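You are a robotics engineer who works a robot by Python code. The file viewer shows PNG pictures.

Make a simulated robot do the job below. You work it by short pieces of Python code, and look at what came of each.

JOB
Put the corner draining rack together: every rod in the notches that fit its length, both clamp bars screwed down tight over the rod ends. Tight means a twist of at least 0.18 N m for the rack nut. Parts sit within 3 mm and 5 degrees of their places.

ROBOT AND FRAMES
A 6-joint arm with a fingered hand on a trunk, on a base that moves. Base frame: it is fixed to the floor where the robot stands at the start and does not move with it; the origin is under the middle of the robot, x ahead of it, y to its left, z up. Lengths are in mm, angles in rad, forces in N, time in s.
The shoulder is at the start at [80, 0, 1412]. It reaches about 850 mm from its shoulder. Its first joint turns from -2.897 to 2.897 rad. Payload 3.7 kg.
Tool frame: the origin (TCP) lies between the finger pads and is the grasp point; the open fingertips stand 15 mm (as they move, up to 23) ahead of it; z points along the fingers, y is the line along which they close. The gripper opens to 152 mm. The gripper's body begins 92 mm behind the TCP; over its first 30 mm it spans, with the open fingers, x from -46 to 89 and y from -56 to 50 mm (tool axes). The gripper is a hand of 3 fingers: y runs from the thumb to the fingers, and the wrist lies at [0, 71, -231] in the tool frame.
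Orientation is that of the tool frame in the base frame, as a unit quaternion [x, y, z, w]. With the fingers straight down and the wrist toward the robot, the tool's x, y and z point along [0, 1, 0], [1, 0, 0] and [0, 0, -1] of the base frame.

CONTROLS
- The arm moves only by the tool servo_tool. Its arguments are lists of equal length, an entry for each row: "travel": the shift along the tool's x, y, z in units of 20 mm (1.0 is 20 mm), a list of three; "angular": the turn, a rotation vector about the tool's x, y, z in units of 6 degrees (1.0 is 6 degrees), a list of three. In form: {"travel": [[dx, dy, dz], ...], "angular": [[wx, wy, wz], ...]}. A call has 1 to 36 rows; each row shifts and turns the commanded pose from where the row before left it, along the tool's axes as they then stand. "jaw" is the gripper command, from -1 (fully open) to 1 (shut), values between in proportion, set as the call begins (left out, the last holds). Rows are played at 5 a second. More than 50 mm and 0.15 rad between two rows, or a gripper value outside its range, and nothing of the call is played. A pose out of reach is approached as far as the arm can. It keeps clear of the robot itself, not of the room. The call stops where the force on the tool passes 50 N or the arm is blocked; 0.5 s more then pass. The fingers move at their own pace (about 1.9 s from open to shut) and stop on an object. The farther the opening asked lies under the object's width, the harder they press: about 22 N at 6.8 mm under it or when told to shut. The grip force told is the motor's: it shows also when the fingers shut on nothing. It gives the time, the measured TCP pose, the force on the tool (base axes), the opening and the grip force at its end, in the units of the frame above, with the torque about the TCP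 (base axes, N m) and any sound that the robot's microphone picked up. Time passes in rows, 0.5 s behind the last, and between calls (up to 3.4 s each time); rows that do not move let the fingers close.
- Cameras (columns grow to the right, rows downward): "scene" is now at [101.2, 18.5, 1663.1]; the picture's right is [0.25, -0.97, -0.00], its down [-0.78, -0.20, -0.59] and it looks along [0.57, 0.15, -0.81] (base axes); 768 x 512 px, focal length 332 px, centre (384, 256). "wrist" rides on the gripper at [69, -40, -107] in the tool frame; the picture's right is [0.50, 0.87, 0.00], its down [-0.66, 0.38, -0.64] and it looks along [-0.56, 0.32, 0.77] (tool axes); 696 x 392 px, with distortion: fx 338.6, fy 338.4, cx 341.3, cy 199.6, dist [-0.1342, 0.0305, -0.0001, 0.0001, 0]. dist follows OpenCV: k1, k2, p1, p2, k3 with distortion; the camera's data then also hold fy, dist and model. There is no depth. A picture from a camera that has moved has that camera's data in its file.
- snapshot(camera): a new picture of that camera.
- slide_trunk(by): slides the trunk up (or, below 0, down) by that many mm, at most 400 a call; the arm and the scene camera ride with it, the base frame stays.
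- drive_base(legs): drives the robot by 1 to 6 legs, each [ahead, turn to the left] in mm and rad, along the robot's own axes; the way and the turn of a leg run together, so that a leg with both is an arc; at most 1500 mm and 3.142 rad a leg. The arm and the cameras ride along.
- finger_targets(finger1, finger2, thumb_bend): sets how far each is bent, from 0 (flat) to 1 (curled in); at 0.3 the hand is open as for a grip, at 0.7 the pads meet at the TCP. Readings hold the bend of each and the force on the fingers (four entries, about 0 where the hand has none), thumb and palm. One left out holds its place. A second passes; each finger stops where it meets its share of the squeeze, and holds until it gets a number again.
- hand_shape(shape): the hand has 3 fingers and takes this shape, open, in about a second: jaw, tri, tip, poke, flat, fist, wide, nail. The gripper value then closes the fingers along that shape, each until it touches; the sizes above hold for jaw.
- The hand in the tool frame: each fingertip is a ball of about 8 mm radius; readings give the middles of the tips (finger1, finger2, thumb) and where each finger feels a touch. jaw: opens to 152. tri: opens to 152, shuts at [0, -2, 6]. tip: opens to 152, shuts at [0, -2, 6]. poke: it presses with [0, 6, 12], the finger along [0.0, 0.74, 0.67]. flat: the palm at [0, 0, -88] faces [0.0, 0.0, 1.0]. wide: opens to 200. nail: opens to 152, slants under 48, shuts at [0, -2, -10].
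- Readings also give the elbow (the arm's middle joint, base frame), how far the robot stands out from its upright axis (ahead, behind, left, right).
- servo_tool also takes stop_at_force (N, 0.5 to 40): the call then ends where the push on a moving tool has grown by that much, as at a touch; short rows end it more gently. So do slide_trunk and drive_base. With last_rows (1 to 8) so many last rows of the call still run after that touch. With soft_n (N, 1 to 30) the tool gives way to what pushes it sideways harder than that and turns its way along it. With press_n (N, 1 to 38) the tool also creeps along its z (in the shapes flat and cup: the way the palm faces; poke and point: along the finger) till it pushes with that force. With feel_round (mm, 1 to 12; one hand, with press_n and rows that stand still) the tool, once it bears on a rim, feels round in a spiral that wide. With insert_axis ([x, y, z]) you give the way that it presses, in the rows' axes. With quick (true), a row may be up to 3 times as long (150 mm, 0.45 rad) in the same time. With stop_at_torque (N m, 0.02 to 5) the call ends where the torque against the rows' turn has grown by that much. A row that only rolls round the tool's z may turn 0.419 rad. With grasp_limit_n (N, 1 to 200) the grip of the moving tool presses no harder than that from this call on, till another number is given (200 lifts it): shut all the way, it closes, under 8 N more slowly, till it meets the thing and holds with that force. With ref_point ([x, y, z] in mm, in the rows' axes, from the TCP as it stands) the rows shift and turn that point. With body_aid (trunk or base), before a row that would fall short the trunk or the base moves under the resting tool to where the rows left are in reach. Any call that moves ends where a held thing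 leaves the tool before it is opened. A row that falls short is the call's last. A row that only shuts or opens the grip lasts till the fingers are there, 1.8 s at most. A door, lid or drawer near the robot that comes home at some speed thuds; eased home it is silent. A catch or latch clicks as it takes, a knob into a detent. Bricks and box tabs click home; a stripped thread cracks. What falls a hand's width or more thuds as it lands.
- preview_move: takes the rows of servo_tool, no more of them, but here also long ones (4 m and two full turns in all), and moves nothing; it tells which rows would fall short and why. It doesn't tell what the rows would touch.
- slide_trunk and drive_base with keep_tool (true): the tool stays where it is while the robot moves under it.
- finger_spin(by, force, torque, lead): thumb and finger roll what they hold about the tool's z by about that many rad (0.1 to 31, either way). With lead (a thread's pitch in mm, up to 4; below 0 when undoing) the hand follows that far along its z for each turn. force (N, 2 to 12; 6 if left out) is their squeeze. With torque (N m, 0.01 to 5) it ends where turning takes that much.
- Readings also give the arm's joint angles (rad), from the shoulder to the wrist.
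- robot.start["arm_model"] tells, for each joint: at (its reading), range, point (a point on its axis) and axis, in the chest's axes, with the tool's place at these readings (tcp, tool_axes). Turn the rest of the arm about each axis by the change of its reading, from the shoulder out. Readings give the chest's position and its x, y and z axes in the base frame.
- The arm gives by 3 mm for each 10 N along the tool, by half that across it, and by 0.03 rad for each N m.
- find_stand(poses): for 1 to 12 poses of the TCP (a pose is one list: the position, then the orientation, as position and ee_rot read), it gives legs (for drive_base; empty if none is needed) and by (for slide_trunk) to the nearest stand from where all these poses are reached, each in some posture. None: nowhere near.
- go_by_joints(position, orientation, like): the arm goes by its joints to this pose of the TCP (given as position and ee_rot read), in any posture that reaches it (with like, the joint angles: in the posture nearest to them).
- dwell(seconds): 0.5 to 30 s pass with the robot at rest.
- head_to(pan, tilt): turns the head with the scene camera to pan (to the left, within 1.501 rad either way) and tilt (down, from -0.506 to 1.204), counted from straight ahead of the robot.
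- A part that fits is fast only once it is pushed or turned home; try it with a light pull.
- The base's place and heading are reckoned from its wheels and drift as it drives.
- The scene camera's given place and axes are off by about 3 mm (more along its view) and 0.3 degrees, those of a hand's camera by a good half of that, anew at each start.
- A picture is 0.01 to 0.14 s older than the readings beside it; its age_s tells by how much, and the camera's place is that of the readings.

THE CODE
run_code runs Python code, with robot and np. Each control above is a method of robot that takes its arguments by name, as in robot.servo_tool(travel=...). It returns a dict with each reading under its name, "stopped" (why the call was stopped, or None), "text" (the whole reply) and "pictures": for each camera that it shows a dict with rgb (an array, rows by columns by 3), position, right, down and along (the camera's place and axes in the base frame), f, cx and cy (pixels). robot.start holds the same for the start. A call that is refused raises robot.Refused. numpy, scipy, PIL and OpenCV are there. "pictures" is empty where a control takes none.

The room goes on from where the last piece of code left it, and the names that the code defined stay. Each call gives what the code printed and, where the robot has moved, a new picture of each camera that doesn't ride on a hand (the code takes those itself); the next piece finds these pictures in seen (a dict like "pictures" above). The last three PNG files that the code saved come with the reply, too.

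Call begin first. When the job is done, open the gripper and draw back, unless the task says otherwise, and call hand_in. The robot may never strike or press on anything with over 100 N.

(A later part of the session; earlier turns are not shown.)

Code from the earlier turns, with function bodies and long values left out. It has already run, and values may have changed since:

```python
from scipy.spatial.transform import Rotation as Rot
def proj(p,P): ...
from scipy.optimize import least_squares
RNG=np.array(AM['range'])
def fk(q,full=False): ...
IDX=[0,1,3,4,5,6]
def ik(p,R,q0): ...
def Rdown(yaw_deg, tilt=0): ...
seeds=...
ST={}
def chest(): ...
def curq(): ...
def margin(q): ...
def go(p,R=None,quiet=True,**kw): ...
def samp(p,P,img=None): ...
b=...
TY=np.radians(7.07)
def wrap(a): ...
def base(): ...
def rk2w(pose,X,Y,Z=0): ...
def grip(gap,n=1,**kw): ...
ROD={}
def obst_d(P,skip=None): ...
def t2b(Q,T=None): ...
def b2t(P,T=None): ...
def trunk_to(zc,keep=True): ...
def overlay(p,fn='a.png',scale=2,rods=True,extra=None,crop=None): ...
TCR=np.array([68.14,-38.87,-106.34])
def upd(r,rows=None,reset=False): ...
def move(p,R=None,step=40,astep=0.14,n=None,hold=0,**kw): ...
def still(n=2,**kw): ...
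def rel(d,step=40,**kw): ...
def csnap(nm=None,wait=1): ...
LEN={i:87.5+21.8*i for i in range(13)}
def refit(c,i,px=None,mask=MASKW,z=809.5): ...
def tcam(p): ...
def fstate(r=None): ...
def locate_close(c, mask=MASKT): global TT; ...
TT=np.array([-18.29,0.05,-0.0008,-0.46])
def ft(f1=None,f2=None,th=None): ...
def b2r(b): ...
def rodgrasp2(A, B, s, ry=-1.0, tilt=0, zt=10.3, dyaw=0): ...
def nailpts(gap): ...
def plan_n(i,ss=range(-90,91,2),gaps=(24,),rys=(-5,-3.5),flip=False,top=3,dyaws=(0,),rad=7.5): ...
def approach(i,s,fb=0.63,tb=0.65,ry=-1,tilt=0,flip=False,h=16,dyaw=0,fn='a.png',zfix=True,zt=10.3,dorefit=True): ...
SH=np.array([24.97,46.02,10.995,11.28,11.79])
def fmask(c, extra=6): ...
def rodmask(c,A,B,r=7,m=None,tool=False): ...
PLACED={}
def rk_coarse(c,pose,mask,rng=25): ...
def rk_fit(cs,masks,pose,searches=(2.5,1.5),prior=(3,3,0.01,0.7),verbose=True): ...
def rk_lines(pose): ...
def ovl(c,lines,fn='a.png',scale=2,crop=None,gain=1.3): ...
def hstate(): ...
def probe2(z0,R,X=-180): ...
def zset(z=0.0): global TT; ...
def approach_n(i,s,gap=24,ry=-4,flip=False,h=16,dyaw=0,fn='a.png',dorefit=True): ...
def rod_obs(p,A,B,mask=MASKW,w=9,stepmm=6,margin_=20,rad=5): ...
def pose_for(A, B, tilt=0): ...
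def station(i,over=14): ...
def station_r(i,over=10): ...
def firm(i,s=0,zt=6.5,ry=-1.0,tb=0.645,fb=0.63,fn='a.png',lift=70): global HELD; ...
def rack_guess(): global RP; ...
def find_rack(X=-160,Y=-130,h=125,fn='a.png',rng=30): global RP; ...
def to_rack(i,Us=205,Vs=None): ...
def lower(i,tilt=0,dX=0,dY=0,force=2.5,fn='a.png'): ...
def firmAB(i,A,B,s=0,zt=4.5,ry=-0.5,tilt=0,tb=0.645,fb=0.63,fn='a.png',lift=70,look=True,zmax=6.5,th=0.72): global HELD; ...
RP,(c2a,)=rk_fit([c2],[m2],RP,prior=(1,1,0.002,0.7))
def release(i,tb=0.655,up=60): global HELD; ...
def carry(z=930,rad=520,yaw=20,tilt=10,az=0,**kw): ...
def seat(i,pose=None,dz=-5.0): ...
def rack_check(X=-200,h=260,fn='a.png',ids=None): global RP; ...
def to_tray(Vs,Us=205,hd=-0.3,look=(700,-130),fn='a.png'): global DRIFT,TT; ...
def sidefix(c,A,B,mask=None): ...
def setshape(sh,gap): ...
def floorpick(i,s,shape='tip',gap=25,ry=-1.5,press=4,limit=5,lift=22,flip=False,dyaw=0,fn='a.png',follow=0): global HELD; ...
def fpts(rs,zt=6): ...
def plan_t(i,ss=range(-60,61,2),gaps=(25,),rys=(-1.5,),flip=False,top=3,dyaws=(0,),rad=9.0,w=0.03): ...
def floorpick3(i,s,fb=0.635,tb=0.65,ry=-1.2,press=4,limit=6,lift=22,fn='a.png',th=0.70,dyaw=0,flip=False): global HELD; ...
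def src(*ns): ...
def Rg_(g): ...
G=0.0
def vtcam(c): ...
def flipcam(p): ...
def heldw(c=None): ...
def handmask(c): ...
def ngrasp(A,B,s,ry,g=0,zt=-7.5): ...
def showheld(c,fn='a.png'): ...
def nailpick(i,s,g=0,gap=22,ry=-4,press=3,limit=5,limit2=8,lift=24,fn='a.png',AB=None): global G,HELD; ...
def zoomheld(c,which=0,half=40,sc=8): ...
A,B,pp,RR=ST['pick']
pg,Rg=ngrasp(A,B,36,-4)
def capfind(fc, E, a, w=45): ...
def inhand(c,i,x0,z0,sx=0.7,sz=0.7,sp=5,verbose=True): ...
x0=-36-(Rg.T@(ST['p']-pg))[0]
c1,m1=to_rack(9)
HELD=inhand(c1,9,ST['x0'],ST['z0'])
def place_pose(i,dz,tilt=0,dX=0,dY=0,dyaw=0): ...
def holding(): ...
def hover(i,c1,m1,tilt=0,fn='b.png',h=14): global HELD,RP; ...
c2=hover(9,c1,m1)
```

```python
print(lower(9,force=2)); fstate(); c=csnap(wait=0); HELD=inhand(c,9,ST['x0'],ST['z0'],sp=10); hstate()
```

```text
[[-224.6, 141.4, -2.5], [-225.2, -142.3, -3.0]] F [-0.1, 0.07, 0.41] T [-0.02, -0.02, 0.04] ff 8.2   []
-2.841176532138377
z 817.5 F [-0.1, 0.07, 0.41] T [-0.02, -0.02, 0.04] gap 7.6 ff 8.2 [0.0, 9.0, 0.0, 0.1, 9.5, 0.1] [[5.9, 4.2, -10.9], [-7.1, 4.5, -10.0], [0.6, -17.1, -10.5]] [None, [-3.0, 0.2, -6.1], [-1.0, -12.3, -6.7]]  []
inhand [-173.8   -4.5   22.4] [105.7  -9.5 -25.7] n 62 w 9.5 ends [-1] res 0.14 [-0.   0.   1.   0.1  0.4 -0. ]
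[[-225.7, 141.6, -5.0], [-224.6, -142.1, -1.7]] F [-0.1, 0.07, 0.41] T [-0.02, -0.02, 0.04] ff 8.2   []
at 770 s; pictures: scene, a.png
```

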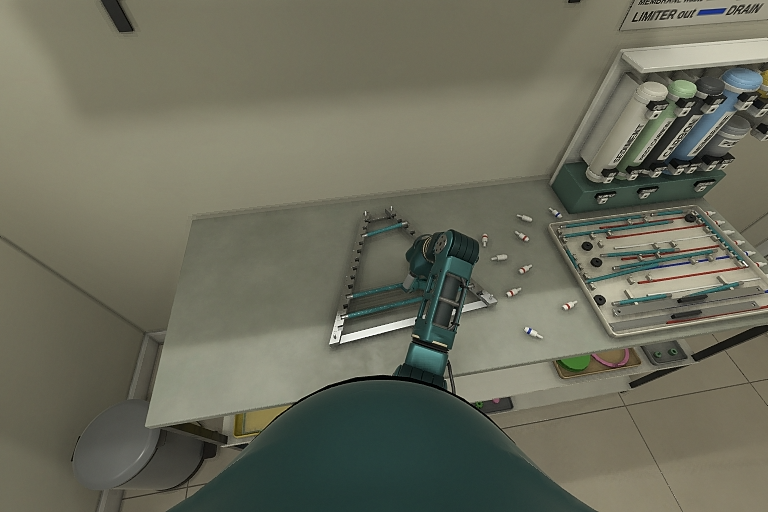

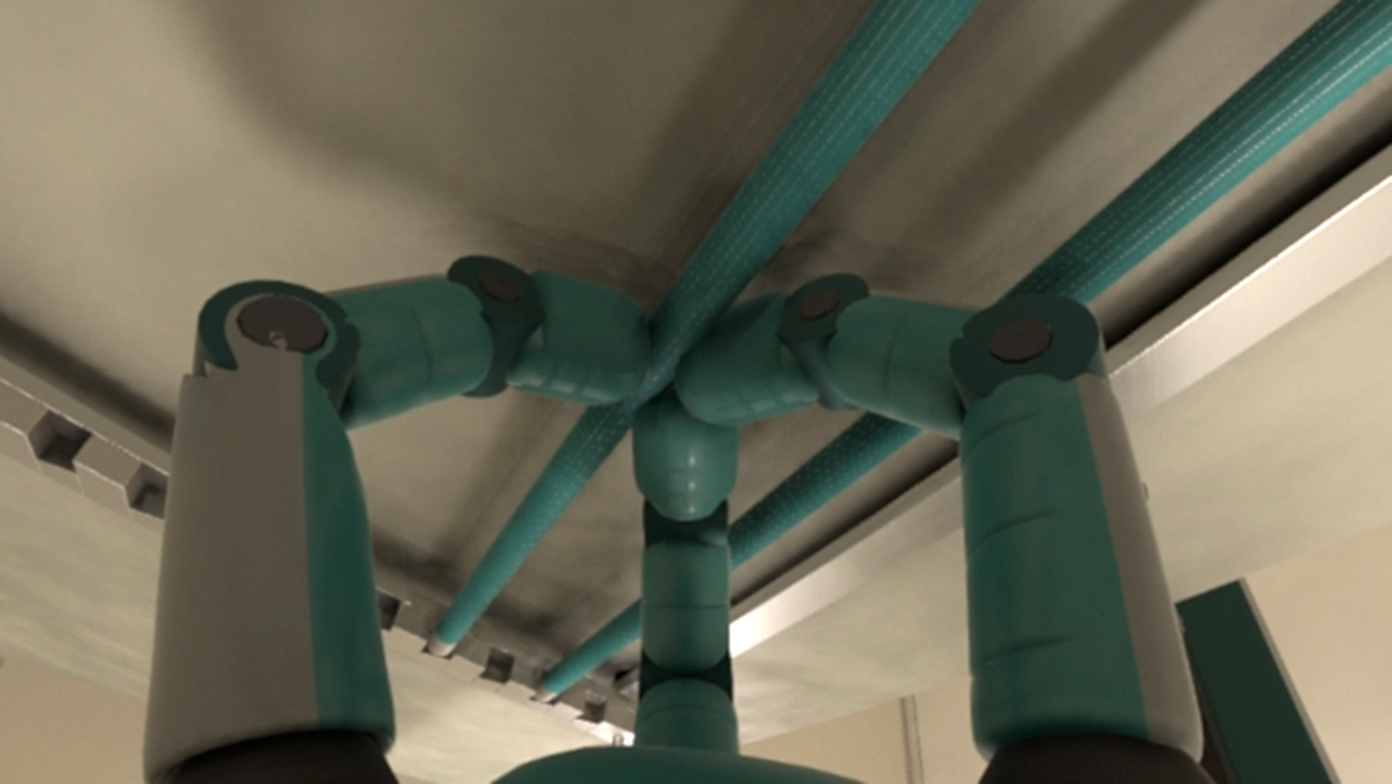

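```python
rel([0,0,-1.5],step=0.5,hold=3); hstate()
def nrelease(i=None,gap=26,up=50,shift=1.0):
    global HELD
    still(5,grasp_limit_n=2); 
    sg=-1 if abs(G)%120==0 else 1
    y=(ST['R']@Rg_(G))[:,1]*[1,1,0]*sg   # toward the single finger
    grip(gap); rel(y*shift,hold=2); fstate()
    ff=ST['r']['finger forces']
    if max(ff[0],ff[1],ff[4])>0.8: print('still touching'); return False
    rel([0,0,12],step=3); rel([0,0,up-12]); HELD=None
    if i is not None: PLACED[i]=True; ROD.pop(i,None)
    return True
if nrelease(9): ca=rack_check(X=-170,h=250)
```

```text
[[-225.8, 141.8, -6.2], [-224.7, -141.9, -2.9]] F [-0.19, 0.17, 2.48] T [-0.05, -0.01, -0.02] ff 8.0   []
z 815.9 F [-0.19, -0.15, -0.37] T [0.01, 0.01, 0.01] gap 25.8 ff 0.0 [0.1, 0.0, 0.0, 0.0, 0.0, 0.1] [[18.6, 10.5, -9.5], [-18.2, 11.1, -9.6], [-0.6, -21.7, -10.6]] None  []
rack [811.5705, 704.9537, 0.2404, 826.3241] d [0.582, 0.339, 0.002, -0.922] [55] res 0.05
2 want X -49.9 [-49.9  66.1  -5. ] [-36.9 -67.   -5. ] 1 1 L 133.7 w 10.59
9 want X -224.7 [-225.  143.   -5.] [-225.7 -142.2   -5. ] 1 1 L 285.3 w 9.89
11 want X -274.7 [-273.9  163.7   -5. ] [-274.4 -163.6   -5. ] 0 0 L 327.3 w 9.77
at 780 s; pictures: scene, a.png
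```

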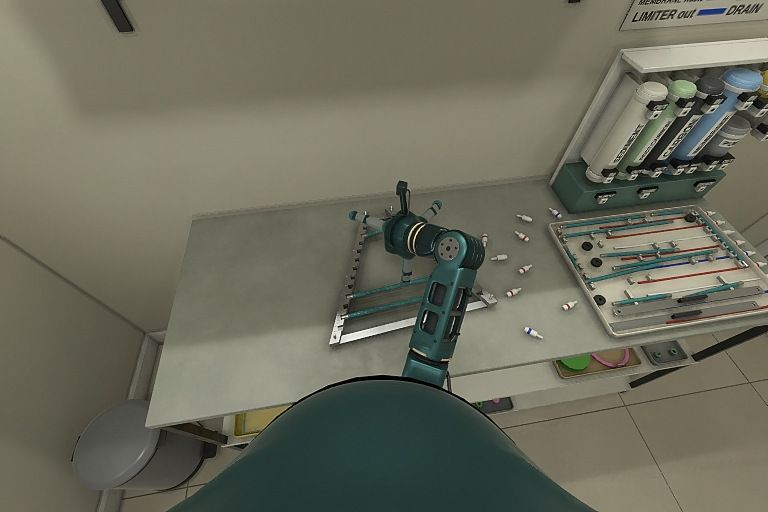

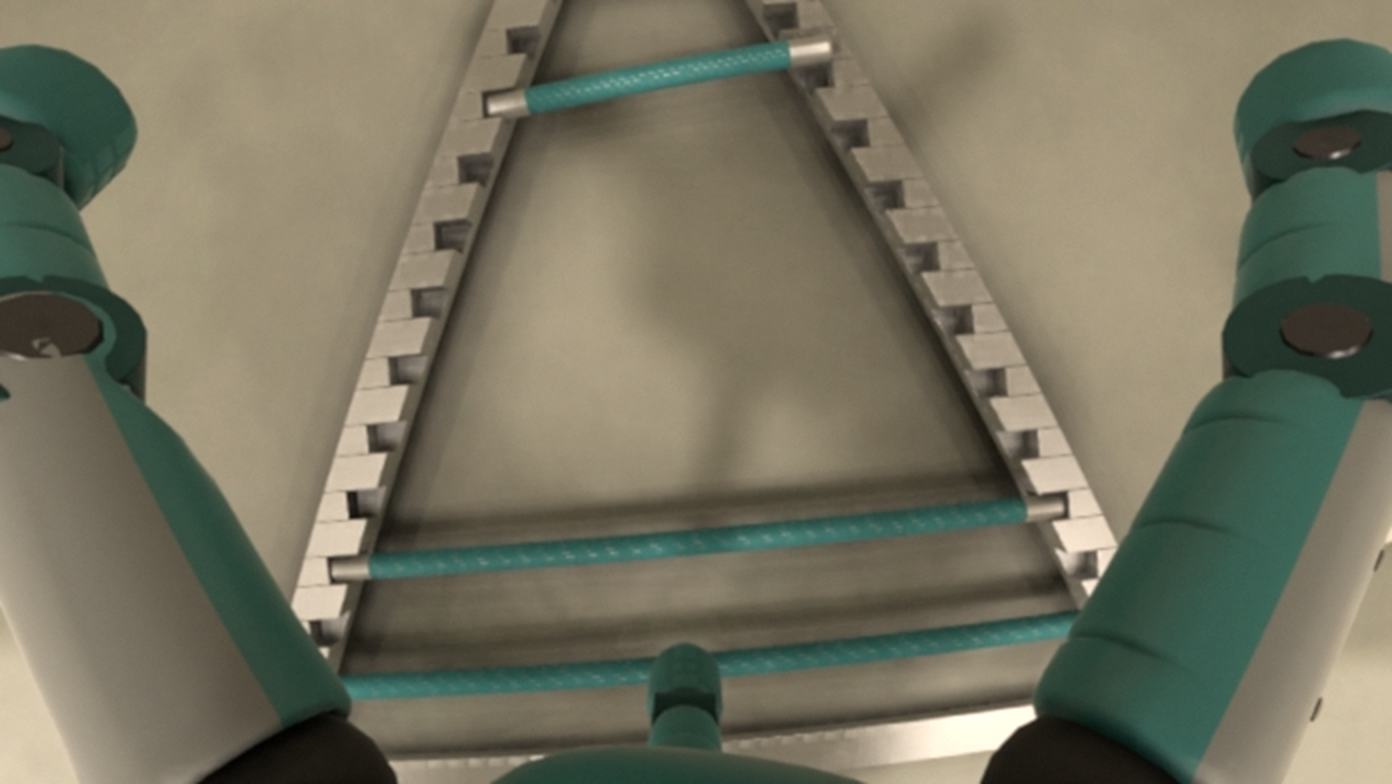

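```python
rel([0,0,-20]); upd(robot.hand_shape(shape='tip')); grip(44); still(3); 
trunk_to(1190)
th=np.array(ST['r']['fingertips'][2]); print(ST['r']['fingertips'])
R=Rdown(np.degrees(RP[2]),8)
def thumb_at(X,Y,Z): return rk2w(RP,X,Y,Z)-R@th
go(thumb_at(-26,-15,60),R); go(thumb_at(-26,-15,22),R,step=15); c=csnap(wait=2)
RP,(ca,)=rk_fit([c],[handmask(c)],RP); ovl(ca,rk_lines(RP),'b.png')
```

```text
trunk None [70.3, 710.8, 1191.3] [653.8, 665.5, 924.9]
[[24.7, 13.7, 5.5], [-25.7, 15.3, 5.6], [-0.6, -30.2, 6.0]]
rack [810.7215, 705.3936, 0.2394, 827.0474] d [-0.849, 0.44, -0.001, 0.723] [30] res 0.09
at 790 s; pictures: scene, b.png
```

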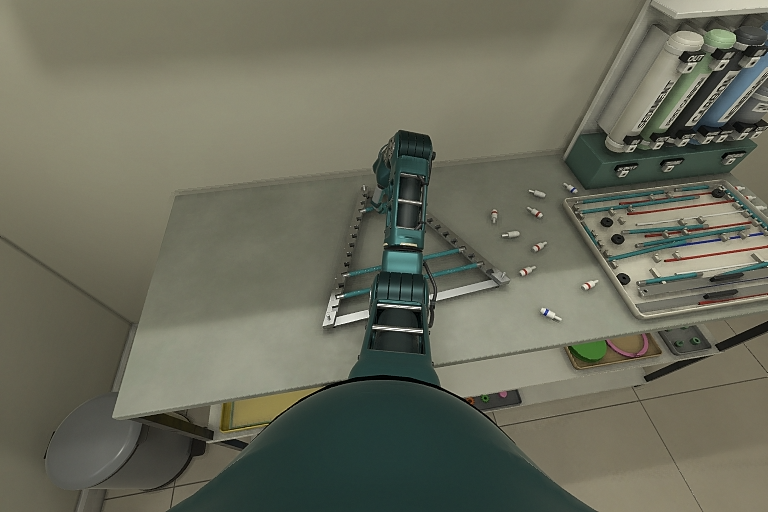

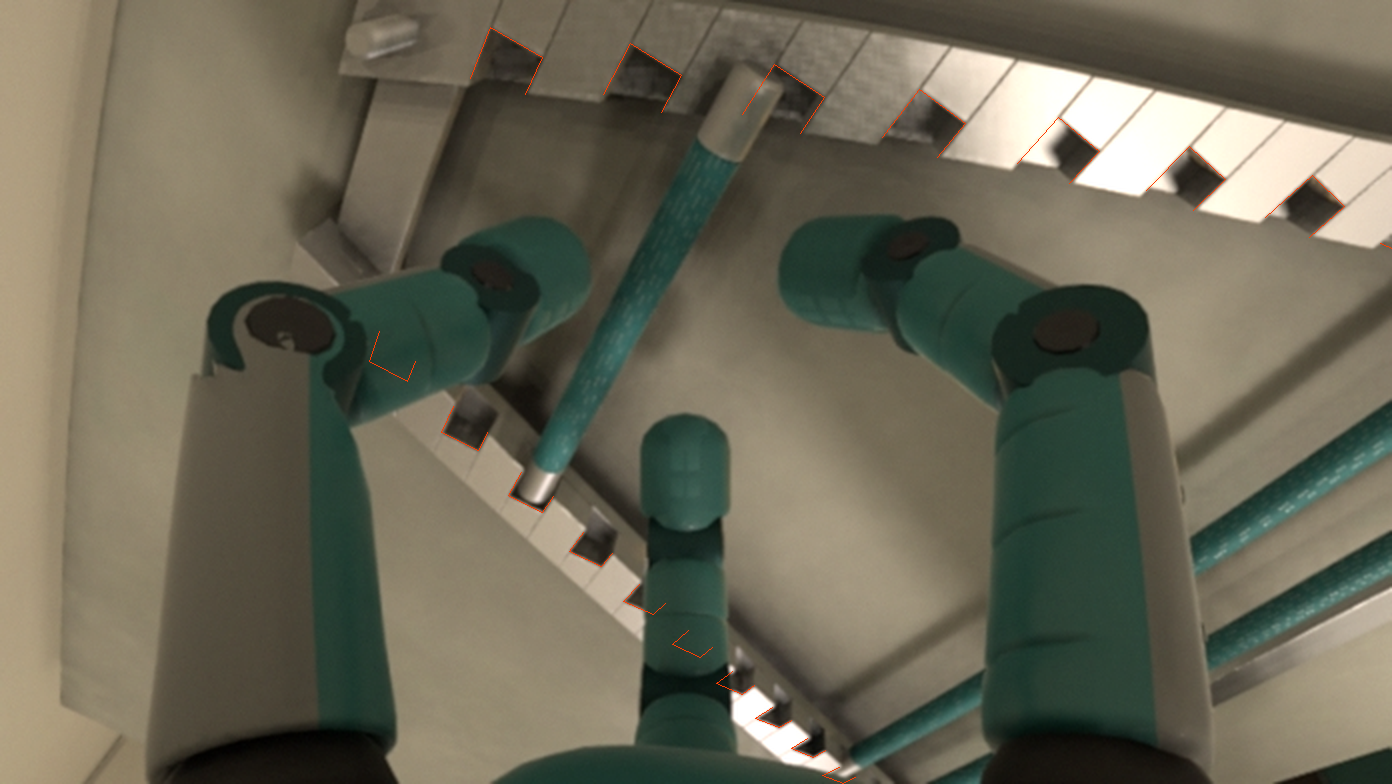

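```python
move(thumb_at(-27,-15,3),R,step=3,stop_at_force=2); fstate()
move(thumb_at(-37.0,-15,2.5),R,step=0.8,stop_at_force=2); still(2); fstate(); c=csnap(wait=0); ovl(c,[],'a.png')
move(thumb_at(-30,-15,4),R,step=2); rel([0,0,25],step=6); c=csnap(); ovl(c,[],'b.png')
```

```text
z 832.6 F [0.9, -0.5, -0.3] T [-0.01, 0.03, 0.0] gap 44.5 ff 0.1 [0.0, 0.0, 0.1, 0.1, 0.1, 0.0] [[24.7, 13.7, 5.5], [-25.7, 15.3, 5.6], [-0.6, -30.2, 6.0]] None  []
z 832.3 F [0.28, 0.26, 0.11] T [0.04, 0.03, -0.01] gap 44.4 ff 0.1 [0.0, 0.0, 0.0, 0.0, 0.0, 0.0] [[24.7, 13.7, 5.5], [-25.7, 15.3, 5.6], [-0.6, -30.2, 6.0]] None  []
at 799 s; pictures: scene, a.png, b.png
```

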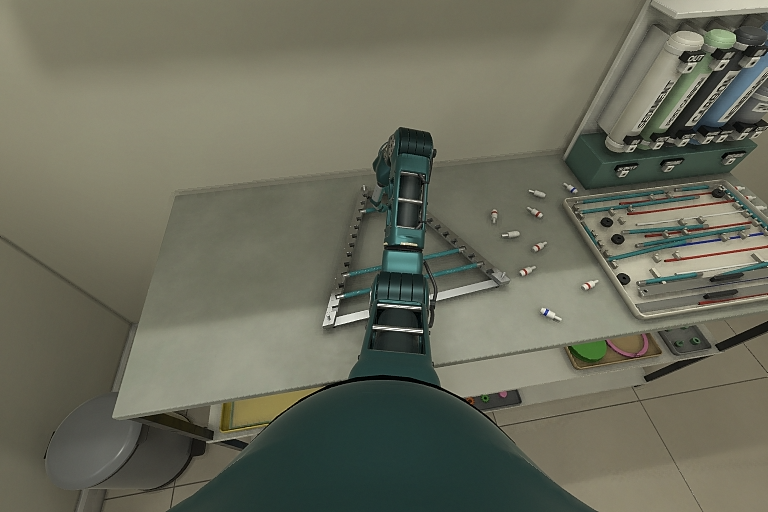

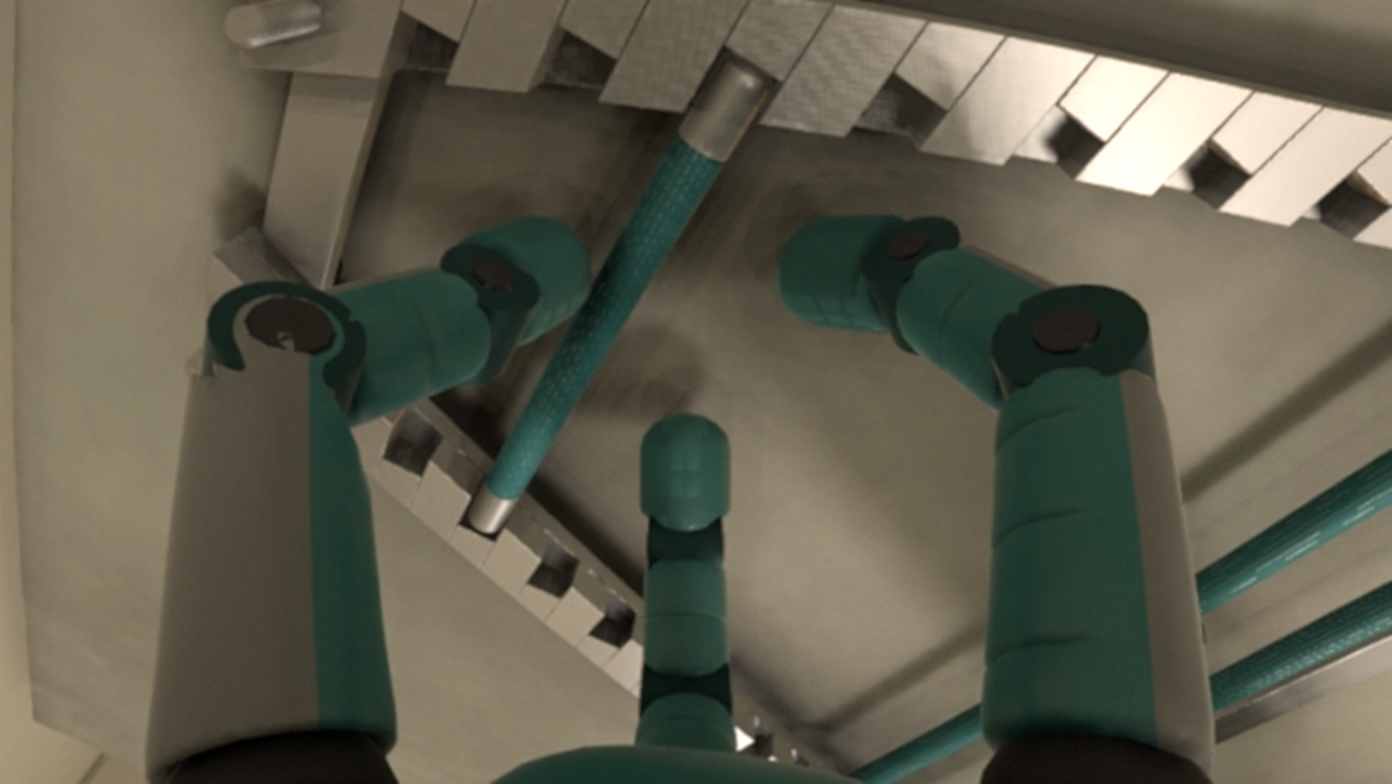

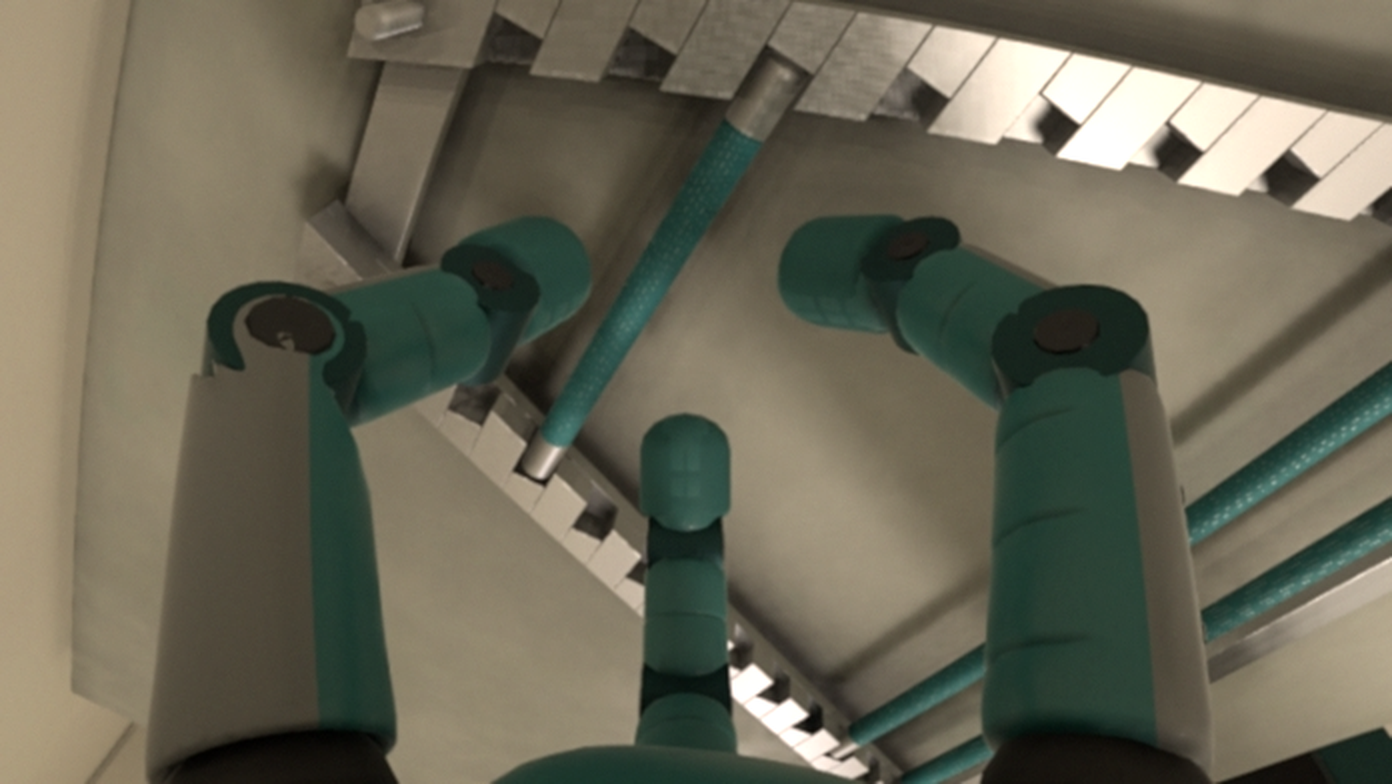

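```python
rel([-40,0,50]); trunk_to(1290)
c=to_tray(90)
for i in (6,7,10,12): refit(c,i)
def nfeas(i,AB=None,gap=22,thr=-0.5,rys=(-6,-4,-2)):
    L=LEN[i]
    for fl in (False,True):
        out=[]
        A,B=ROD[i] if AB is None else AB
        if fl: A,B=B,A
        for s in range(-int(L/2-16)//4*4,int(L/2-14),4):
            best=(-9,0)
            for ry in rys:
                p,R=rodgrasp2(A,B,s,ry,zt=-6.5)
                c_=min(obst_d(p+nailpts(gap)@R.T,i).min(),obst_d(p+nailpts(10)@R.T,i).min())-7.5
                best=max(best,(round(float(c_),1),ry))
            if best[0]>thr: out.append((-s if fl else s,)+best)
        print(i,'flip' if fl else 'norm',out)
for i in (6,7,10,12): nfeas(i)
```

```text
trunk None [69.3, 711.2, 1290.1] [715.8, 676.5, 910.3]
stand [201.  87.] -0.3
tray 22 / 23 [-7.22287e+01 -1.85000e+00  2.37000e-02 -1.02720e+00] res px 0.23
tray 21 / 21 [-7.22418e+01 -1.83510e+00  2.38000e-02 -1.02940e+00] res px 0.22
base [201.  95.]
rod 6 [748.1  22.1 809.5] [ 733.1 -195.6  809.5] moved [ 0.  -0.6 -0. ] [-0.  -0.3  0. ] L 218.3 30 1 1 9.4
rod 7 [677.5 116.8 809.5] [ 699.4 -122.3  809.5] moved [-0.  -0.3 -0. ] [ 0.  -0.3 -0. ] L 240.4 25 0 1 9.5
rod 10 [704.9  12.2 809.5] [ 713.8 -293.7  809.5] moved [ 0.1 -0.2 -0. ] [ 0.  -0.3 -0. ] L 306.0 41 1 1 9.4
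rod 12 [826.6 104.4 809.5] [ 828.1 -245.2  809.5] moved [-0. -0. -0.] [ 1.8 -0.3 -0. ] L 349.5 49 1 1 9.2
6 norm [(-76, 2.1, -4), (-72, 4.2, -2), (-68, 3.8, -2), (-64, 3.5, -2), (-60, 1.7, -2)]
6 flip []
7 norm []
7 flip [(-52, 0.1, -6)]
10 norm []
10 flip [(136, 0.4, -2), (132, 2.6, -2), (128, -0.1, -2), (104, 2.8, -4), (100, 0.9, -6)]
12 norm []
12 flip [(160, -0.4, -2), (156, -0.3, -2), (152, -0.2, -2), (0, 1.0, -2), (-4, 1.0, -2), (-8, 1.1, -2), (-12, 1.1, -2), (-16, 1.1, -2), (-20, 0.4, -2), (-44, 1.1, -2), (-48, 1.1, -2), (-52, 1.1, -2), (-56, 1.2, -2), (-60, 1.2, -2), (-64, 0.5, -2), (-96, 1.2, -2), (-100, -0.4, -4)]
at 823 s; pictures: scene, a.png
```

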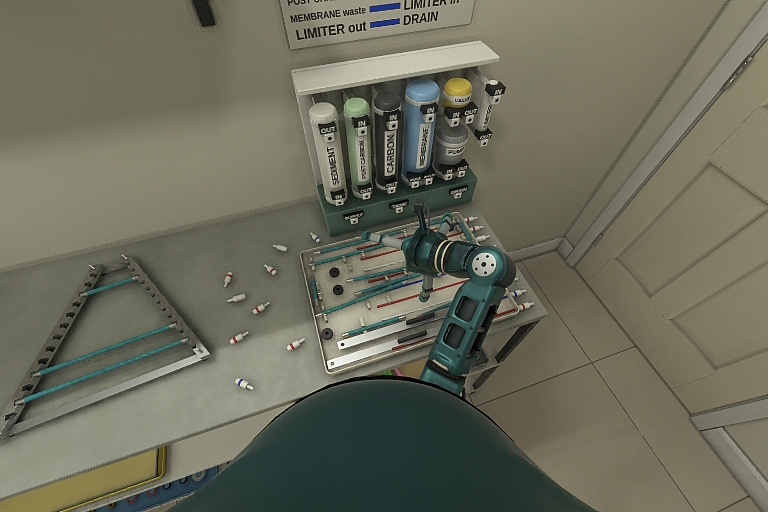

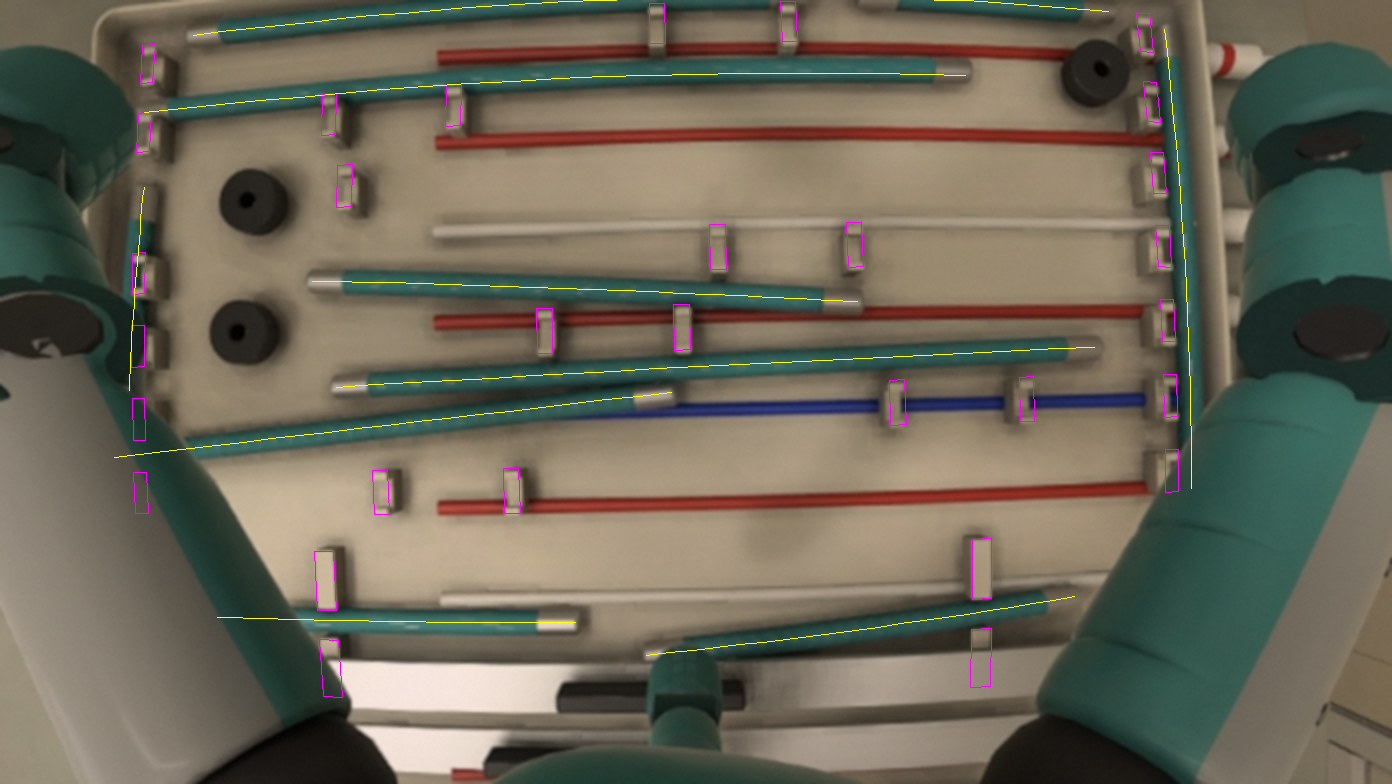

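```python
print(seeds,IDX,RNG.tolist(),curq())
rng_=np.random.default_rng(0)
def sols(p,R,bUV=None,hd=0,cz=None,n=14):
    c,A=chest(); A=Rot.from_matrix(A).as_matrix()
    if bUV is not None:
        c=np.r_[t2b([bUV[0],bUV[1],0])[:2],c[2]]; A=Rot.from_rotvec([0,0,TY+TT[2]+hd]).as_matrix()
    if cz: c=np.r_[c[:2],cz]
    pl=A.T@(np.array(p)-c); Rl=A.T@R; az=np.arctan2(pl[1],pl[0]); out=[]
    for k in range(n):
        s=np.array([-az,0.7,0,1.0,rng_.uniform(-2.5,2.5),rng_.uniform(-1.9,0.7),rng_.uniform(-2.9,2.9)])
        q,e=ik(pl,Rl,s)
        if e<0.5 and not any(np.abs(q-o).max()<0.05 for o in out): out.append(q)
    return [(q.round(2).tolist(),round(margin(q),2)) for q in out]
A,B=[t2b(P) for P in ROD[12]]
for g in (60,-60,180):
    p,R=rodgrasp2(B,A,4,-2,zt=-7.5); 
    for gg in (g+180,):
        Rt=R@Rg_(gg).T; thd=-Rt[:,1]; print('g',g,'thumb dir',np.degrees(wrap(np.arctan2(thd[1],thd[0])-TY)).round(),'cam',b2t(p+Rt@TCR).round(),sols(p,Rt))
```

```text
[[0, 0.5, 0, 1.0, 0, -1.0, 2.6], [0, 0.5, 0, 1.0, 0, -1.0, -2.6], [0, 0.5, 0, 1.0, 0.8, -1.2, 1.5], [0, 0.5, 0, 1.0, -0.8, -1.2, -1.5], [0, 0.9, 0, 0.5, 0, -1.9, 0], [0, 0.5, 0, 1.0, 2.5, 0.7, 0], [0, 0.5, 0, 1.0, -2.5, 0.7, 0]] [0, 1, 3, 4, 5, 6] [[-2.86234, 2.86234], [-1.15192, 2.16421], [0.0, 0.0], [0.03491, 2.56563], [-2.86234, 2.86234], [-2.00713, 0.95993], [-3.00197, 3.00197]] [ 0.499  0.272  0.     1.894  1.185 -1.682  1.524]
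g 60 thumb dir 62.0 cam [908. -66. 908.] []
g -60 thumb dir -58.0 cam [ 790. -134.  908.] [([-0.16, 0.75, 0.0, 0.83, -0.57, -1.16, -2.14], 0.8)]
g 180 thumb dir -178.0 cam [790.   2. 908.] []
at 823 s; pictures: none, as the robot has not moved
```

```python
def gojoints(p,R,q=None):
    if q is None:
        ss=sols(p,R); assert ss; q=max(ss,key=lambda s:s[1])[0]
    r=robot.go_by_joints(position=[float(x) for x in p],orientation=Rot.from_matrix(R).as_quat().tolist(),like=[float(x) for x in q])
    upd(r,reset=True); print('joints',r['stopped'],r['joint angles'],np.round(ST['p']-p,1))
upd(robot.hand_shape(shape='nail')); grip(22)
carry(z=1000,rad=500,yaw=45,tilt=0)
b=base(); p=ST['p'].copy(); R=Rdown(np.degrees(b[2])-45,0); print(sols(p,R))
gojoints(p,R)
```

```text
Traceback (most recent call last):
  File "code109", line 7, in <module>
    carry(z=1000,rad=500,yaw=45,tilt=0)
    ~~~~~^^^^^^^^^^^^^^^^^^^^^^^^^^^^^^
  File "code86", line 11, in carry
    return go([b[0]+rad*np.cos(a),b[1]+rad*np.sin(a),z],Rdown(np.degrees(a)+yaw,tilt),**kw)
  File "code10", line 10, in go
    if w>1: raise RuntimeError('unreachable %s %s'%(w,q.round(2)))
            ^^^^^^^^^^^^^^^^^^^^^^^^^^^^^^^^^^^^^^^^^^^^^^^^^^^^^^
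RuntimeError: unreachable 12.896547569734066 [ 0.16  0.53  0.    2.07  0.64 -2.01  2.66]
at 827 s; pictures: scene
```

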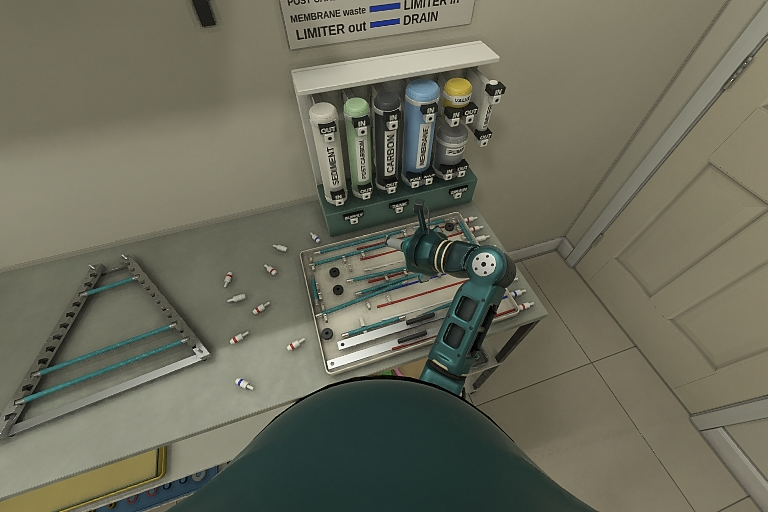

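```python
b=base(); print(ST['p'],curq())
for rad,z,yaw,tilt in ((520,1000,-30,15),(540,980,-40,10),(520,960,-40,15),(560,950,-40,5)):
    p=np.array([b[0]+rad*np.cos(b[2]),b[1]+rad*np.sin(b[2]),z]); R=Rdown(np.degrees(b[2])+yaw,tilt); print(rad,z,yaw,tilt,b2t(p).round(),sols(p,R))
p=np.array([b[0]+520*np.cos(b[2]),b[1]+520*np.sin(b[2]),1000]); R=Rdown(np.degrees(b[2])-30,15)
# path of the hand if the joints go in a straight line
q0=curq(); q1=np.array(max(sols(p,R),key=lambda s:s[1])[0]); cc,Ac=chest()
for t in np.linspace(0,1,9):
    pp,RR=fk(q0+(q1-q0)*t)[:2]; print(b2t(cc+Ac@pp).round(),b2t(cc+Ac@(pp+RR@TCR)).round())
```

```text
[642.29271174 -41.3328796  936.39361774] [ 0.499  0.272  0.     1.895  1.185 -1.682  1.524]
520 1000 -30 15 [ 694.  -63. 1001.] [([-0.18, 0.43, 0.0, 2.2, -0.57, -1.77, -2.81], 0.19)]
540 980 -40 10 [713. -69. 981.] [([-0.17, 0.5, 0.0, 2.0, -0.65, -1.79, -2.65], 0.22)]
520 960 -40 15 [694. -63. 961.] [([-0.22, 0.37, 0.0, 2.09, -0.72, -1.7, -2.61], 0.3)]
560 950 -40 5 [732. -76. 951.] [([-0.13, 0.53, 0.0, 1.83, -0.56, -1.74, -2.59], 0.27)]
[ 704. -127.  937.] [ 695. -127. 1069.]
[ 745. -149.  967.] [ 706.  -84. 1075.]
[ 778. -139. 1007.] [ 706.  -43. 1062.]
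[ 801. -102. 1037.] [ 698.  -19. 1036.]
[ 807.  -56. 1043.] [ 684.  -21. 1010.]
[ 797.  -21. 1027.] [ 670.  -45. 1000.]
[ 772.  -11. 1003.] [ 659.  -77. 1016.]
[737. -28. 990.] [ 652. -105. 1057.]
[ 694.  -62. 1001.] [ 650. -115. 1114.]
at 827 s; pictures: none, as the robot has not moved
```

```python
gojoints(p,R)
A,B=[t2b(P) for P in ROD[12]]; pg,Rg=ngrasp(A,B,-3,2,-60); thd=-Rg[:,1]; print(np.degrees(wrap(np.arctan2(thd[1],thd[0])-TY)))
go([pg[0]-40,pg[1],900],Rg); go(pg+[0,0,55],Rg); G=-60
c=csnap(wait=2); locate_close(c,fmask(c)); overlay(c,'a.png')
```

```text
joints None [-0.182, 0.428, 0.0, 2.201, -0.578, -1.765, -2.81] [-0.8 -0.5 -0.8]
-58.395290941228986
close fix 6 [0.05 0.66 0.   0.31]
at 835 s; pictures: scene, a.png
```

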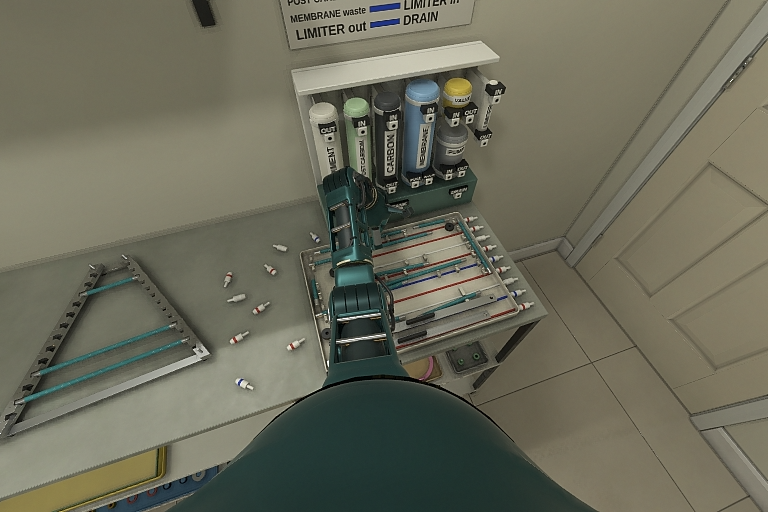

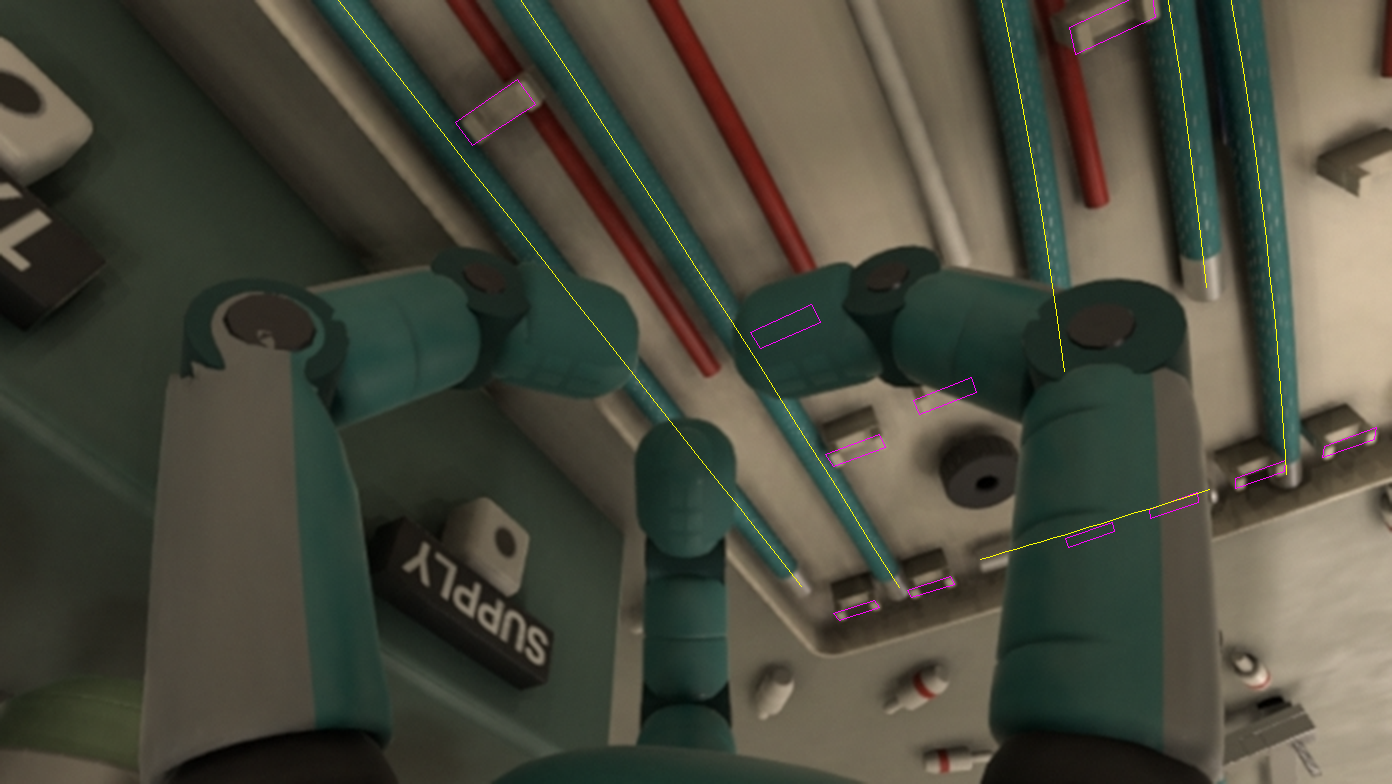

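```python
def nailpick(i,s,g=0,gap=22,ry=-4,press=3,limit=5,limit2=8,lift=24,fn='a.png',AB=None,follow=0):
    global HELD,G
    setshape('nail',gap); G=g; sg=-1 if abs(g)%120==0 else 1
    A,B=[t2b(P) for P in ROD[i]] if AB is None else AB
    pg,Rg=ngrasp(A,B,s,ry,g)
    if np.linalg.norm((ST['p']-pg)[:2])>12 or np.linalg.norm(Rot.from_matrix(ST['R'].T@Rg).as_rotvec())>0.15:
        zc=max(860,min(ST['p'][2],890))
        if ST['p'][2]<zc: rel([0,0,zc-ST['p'][2]])
        go([pg[0],pg[1],zc],Rg)
    go(pg+[0,0,24],Rg); c=csnap(wait=2)
    A,B=sidefix(c,A,B); overlay(c,'c.png',scale=1)
    pg,Rg=ngrasp(A,B,s,ry,g); move(pg+[0,0,18],Rg,hold=1)
    move(pg+[0,0,2],Rg,step=2.5,stop_at_force=3)
    if 'stopped in' in ST['r']['text']:
        print('early touch'); fstate()
        if ST['p'][2]>pg[2]+4: ovl(csnap(),[],fn); return False
    still(6,press_n=press); fstate()
    still(8,press_n=press,jaw=1,grasp_limit_n=limit); fstate()
    Rv=Rg@Rg_(g)
    if follow: rel(-Rv[:,1]*sg*follow,step=1)
    if limit2: still(6,grasp_limit_n=limit2); fstate()
    r=rel([0,0,lift],step=5,hold=2); fstate()
    ok=not r['stopped'] and 'left the' not in r['text']
    if ok: still(5); fstate(); ok=holding()
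    c=csnap(wait=0); ST['pick']=(A,B,pg,Rg)
    if ok:
        x0=-s-(Rv.T@(ST['p']-pg))[0]
        HELD=[np.array([x0+k*LEN[i]/2,5.5*sg,-7.5]) for k in(-1,1)]; HELD=inhand(c,i,x0,-7.5,sp=6); ST['x0']=x0;ST['z0']=-7.5
        showheld(c,fn)
    else: ovl(c,[],fn)
    return ok
print(nailpick(12,-2,g=-60,gap=21,ry=3,follow=2.5,lift=30))
```

```text
side fix [-0.38 -0.82] 50
z 802.8 F [-0.29, 0.29, 1.77] T [-0.02, -0.08, 0.03] gap 20.8 ff 0.2 [0.0, 2.3, 0.0, 0.1, 2.3, 0.0] [[16.9, 9.8, -9.5], [-16.1, 9.2, -10.0], [0.6, -17.8, -10.5]] [None, [-14.7, 8.8, -2.2], [0.6, -18.6, -2.0]]  []
z 802.9 F [2.6, 0.27, 3.0] T [0.02, 0.07, -0.03] gap 4.6 ff 4.8 [5.6, 6.4, 0.0, 0.0, 6.6, 0.0] [[14.8, 9.1, -10.0], [-7.4, 3.8, -9.9], [0.0, -7.9, -10.2]] [[10.6, 6.0, -8.1], [-1.6, 4.9, -8.6], [2.2, -3.5, -7.6]]  []
z 802.8 F [0.4, 0.72, 3.64] T [-0.01, 0.04, 0.01] gap 4.1 ff 7.9 [8.8, 9.3, 0.0, 0.0, 8.5, 0.0] [[14.8, 9.1, -10.0], [-7.4, 3.8, -9.9], [-0.1, -7.0, -10.0]] [[10.3, 5.6, -8.6], [-2.0, 3.7, -8.5], [0.1, -3.4, -9.1]]  []
z 832.1 F [-0.14, 0.2, -0.51] T [-0.02, -0.01, 0.0] gap 2.7 ff 8.3 [7.6, 0.0, 0.1, 0.0, 0.0, 0.0] [[14.8, 9.1, -10.0], [-7.4, 3.8, -9.9], [-0.1, -7.0, -10.0]] [[9.8, 6.0, -8.4], None, None]  []
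z 831.9 F [-0.03, -0.01, -0.73] T [0.0, -0.01, -0.02] gap 2.7 ff 8.1 [7.6, 0.0, 0.1, 0.1, 0.1, 0.0] [[14.8, 9.1, -10.0], [-7.4, 3.8, -9.9], [-0.1, -7.0, -10.0]] [[10.3, 6.0, -8.3], None, None]  []
False
at 848 s; pictures: scene, c.png, a.png
```

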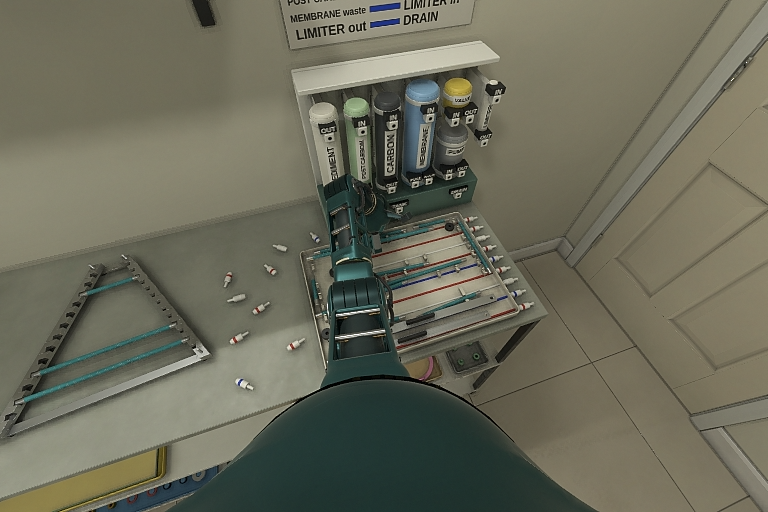

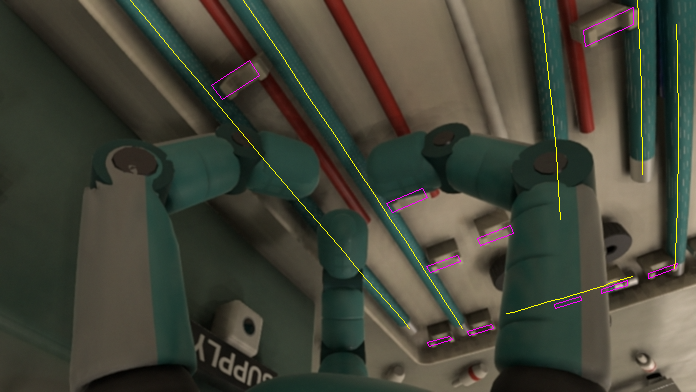

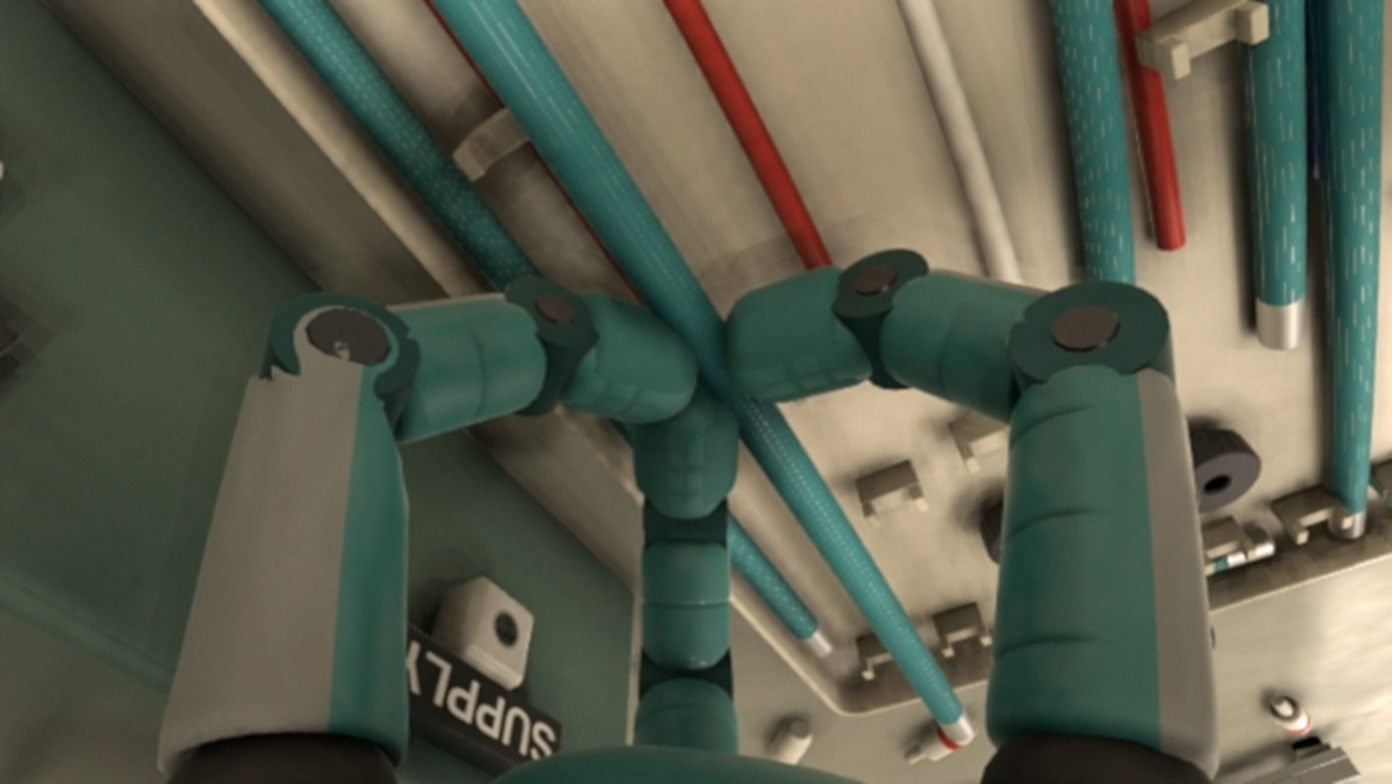

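```python
def holding(): 
    r=ST['r']; t=np.array(r['fingertips']); return np.linalg.norm(t[:,:2],axis=1).sum()>28.5 and r['finger_force']>1.5
rel([0,0,30],step=8,hold=3); fstate(); print(holding())
A,B,pg,Rg=ST['pick']; Rv=Rg@Rg_(G); x0=2-(Rv.T@(ST['p']-pg))[0]; print(x0)
c=csnap(); HELD=[np.array([x0+k*LEN[12]/2,5.5,-7.5]) for k in(-1,1)]; HELD=inhand(c,12,x0,-7.5,sp=6); ST['x0']=x0;ST['z0']=-7.5; showheld(c)
zoomheld(c).save('b.png')
```

```text
z 861.7 F [-0.01, -0.07, -0.7] T [0.01, 0.0, 0.01] gap 2.7 ff 8.1 [7.8, 0.0, 0.1, 0.1, 0.0, 0.0] [[14.8, 9.1, -10.0], [-7.4, 3.8, -9.9], [-0.1, -7.0, -10.0]] [[9.7, 6.5, -7.1], None, None]  []
True
1.4665531543679164
inhand [-173.     8.3  -11.7] [176.    7.9  -3.2] n 63 w 9.45 ends [-1] res 0.12 [-0.  -0.  -0.2 -0.9  0.   0. ]
at 850 s; pictures: scene, a.png, b.png
```

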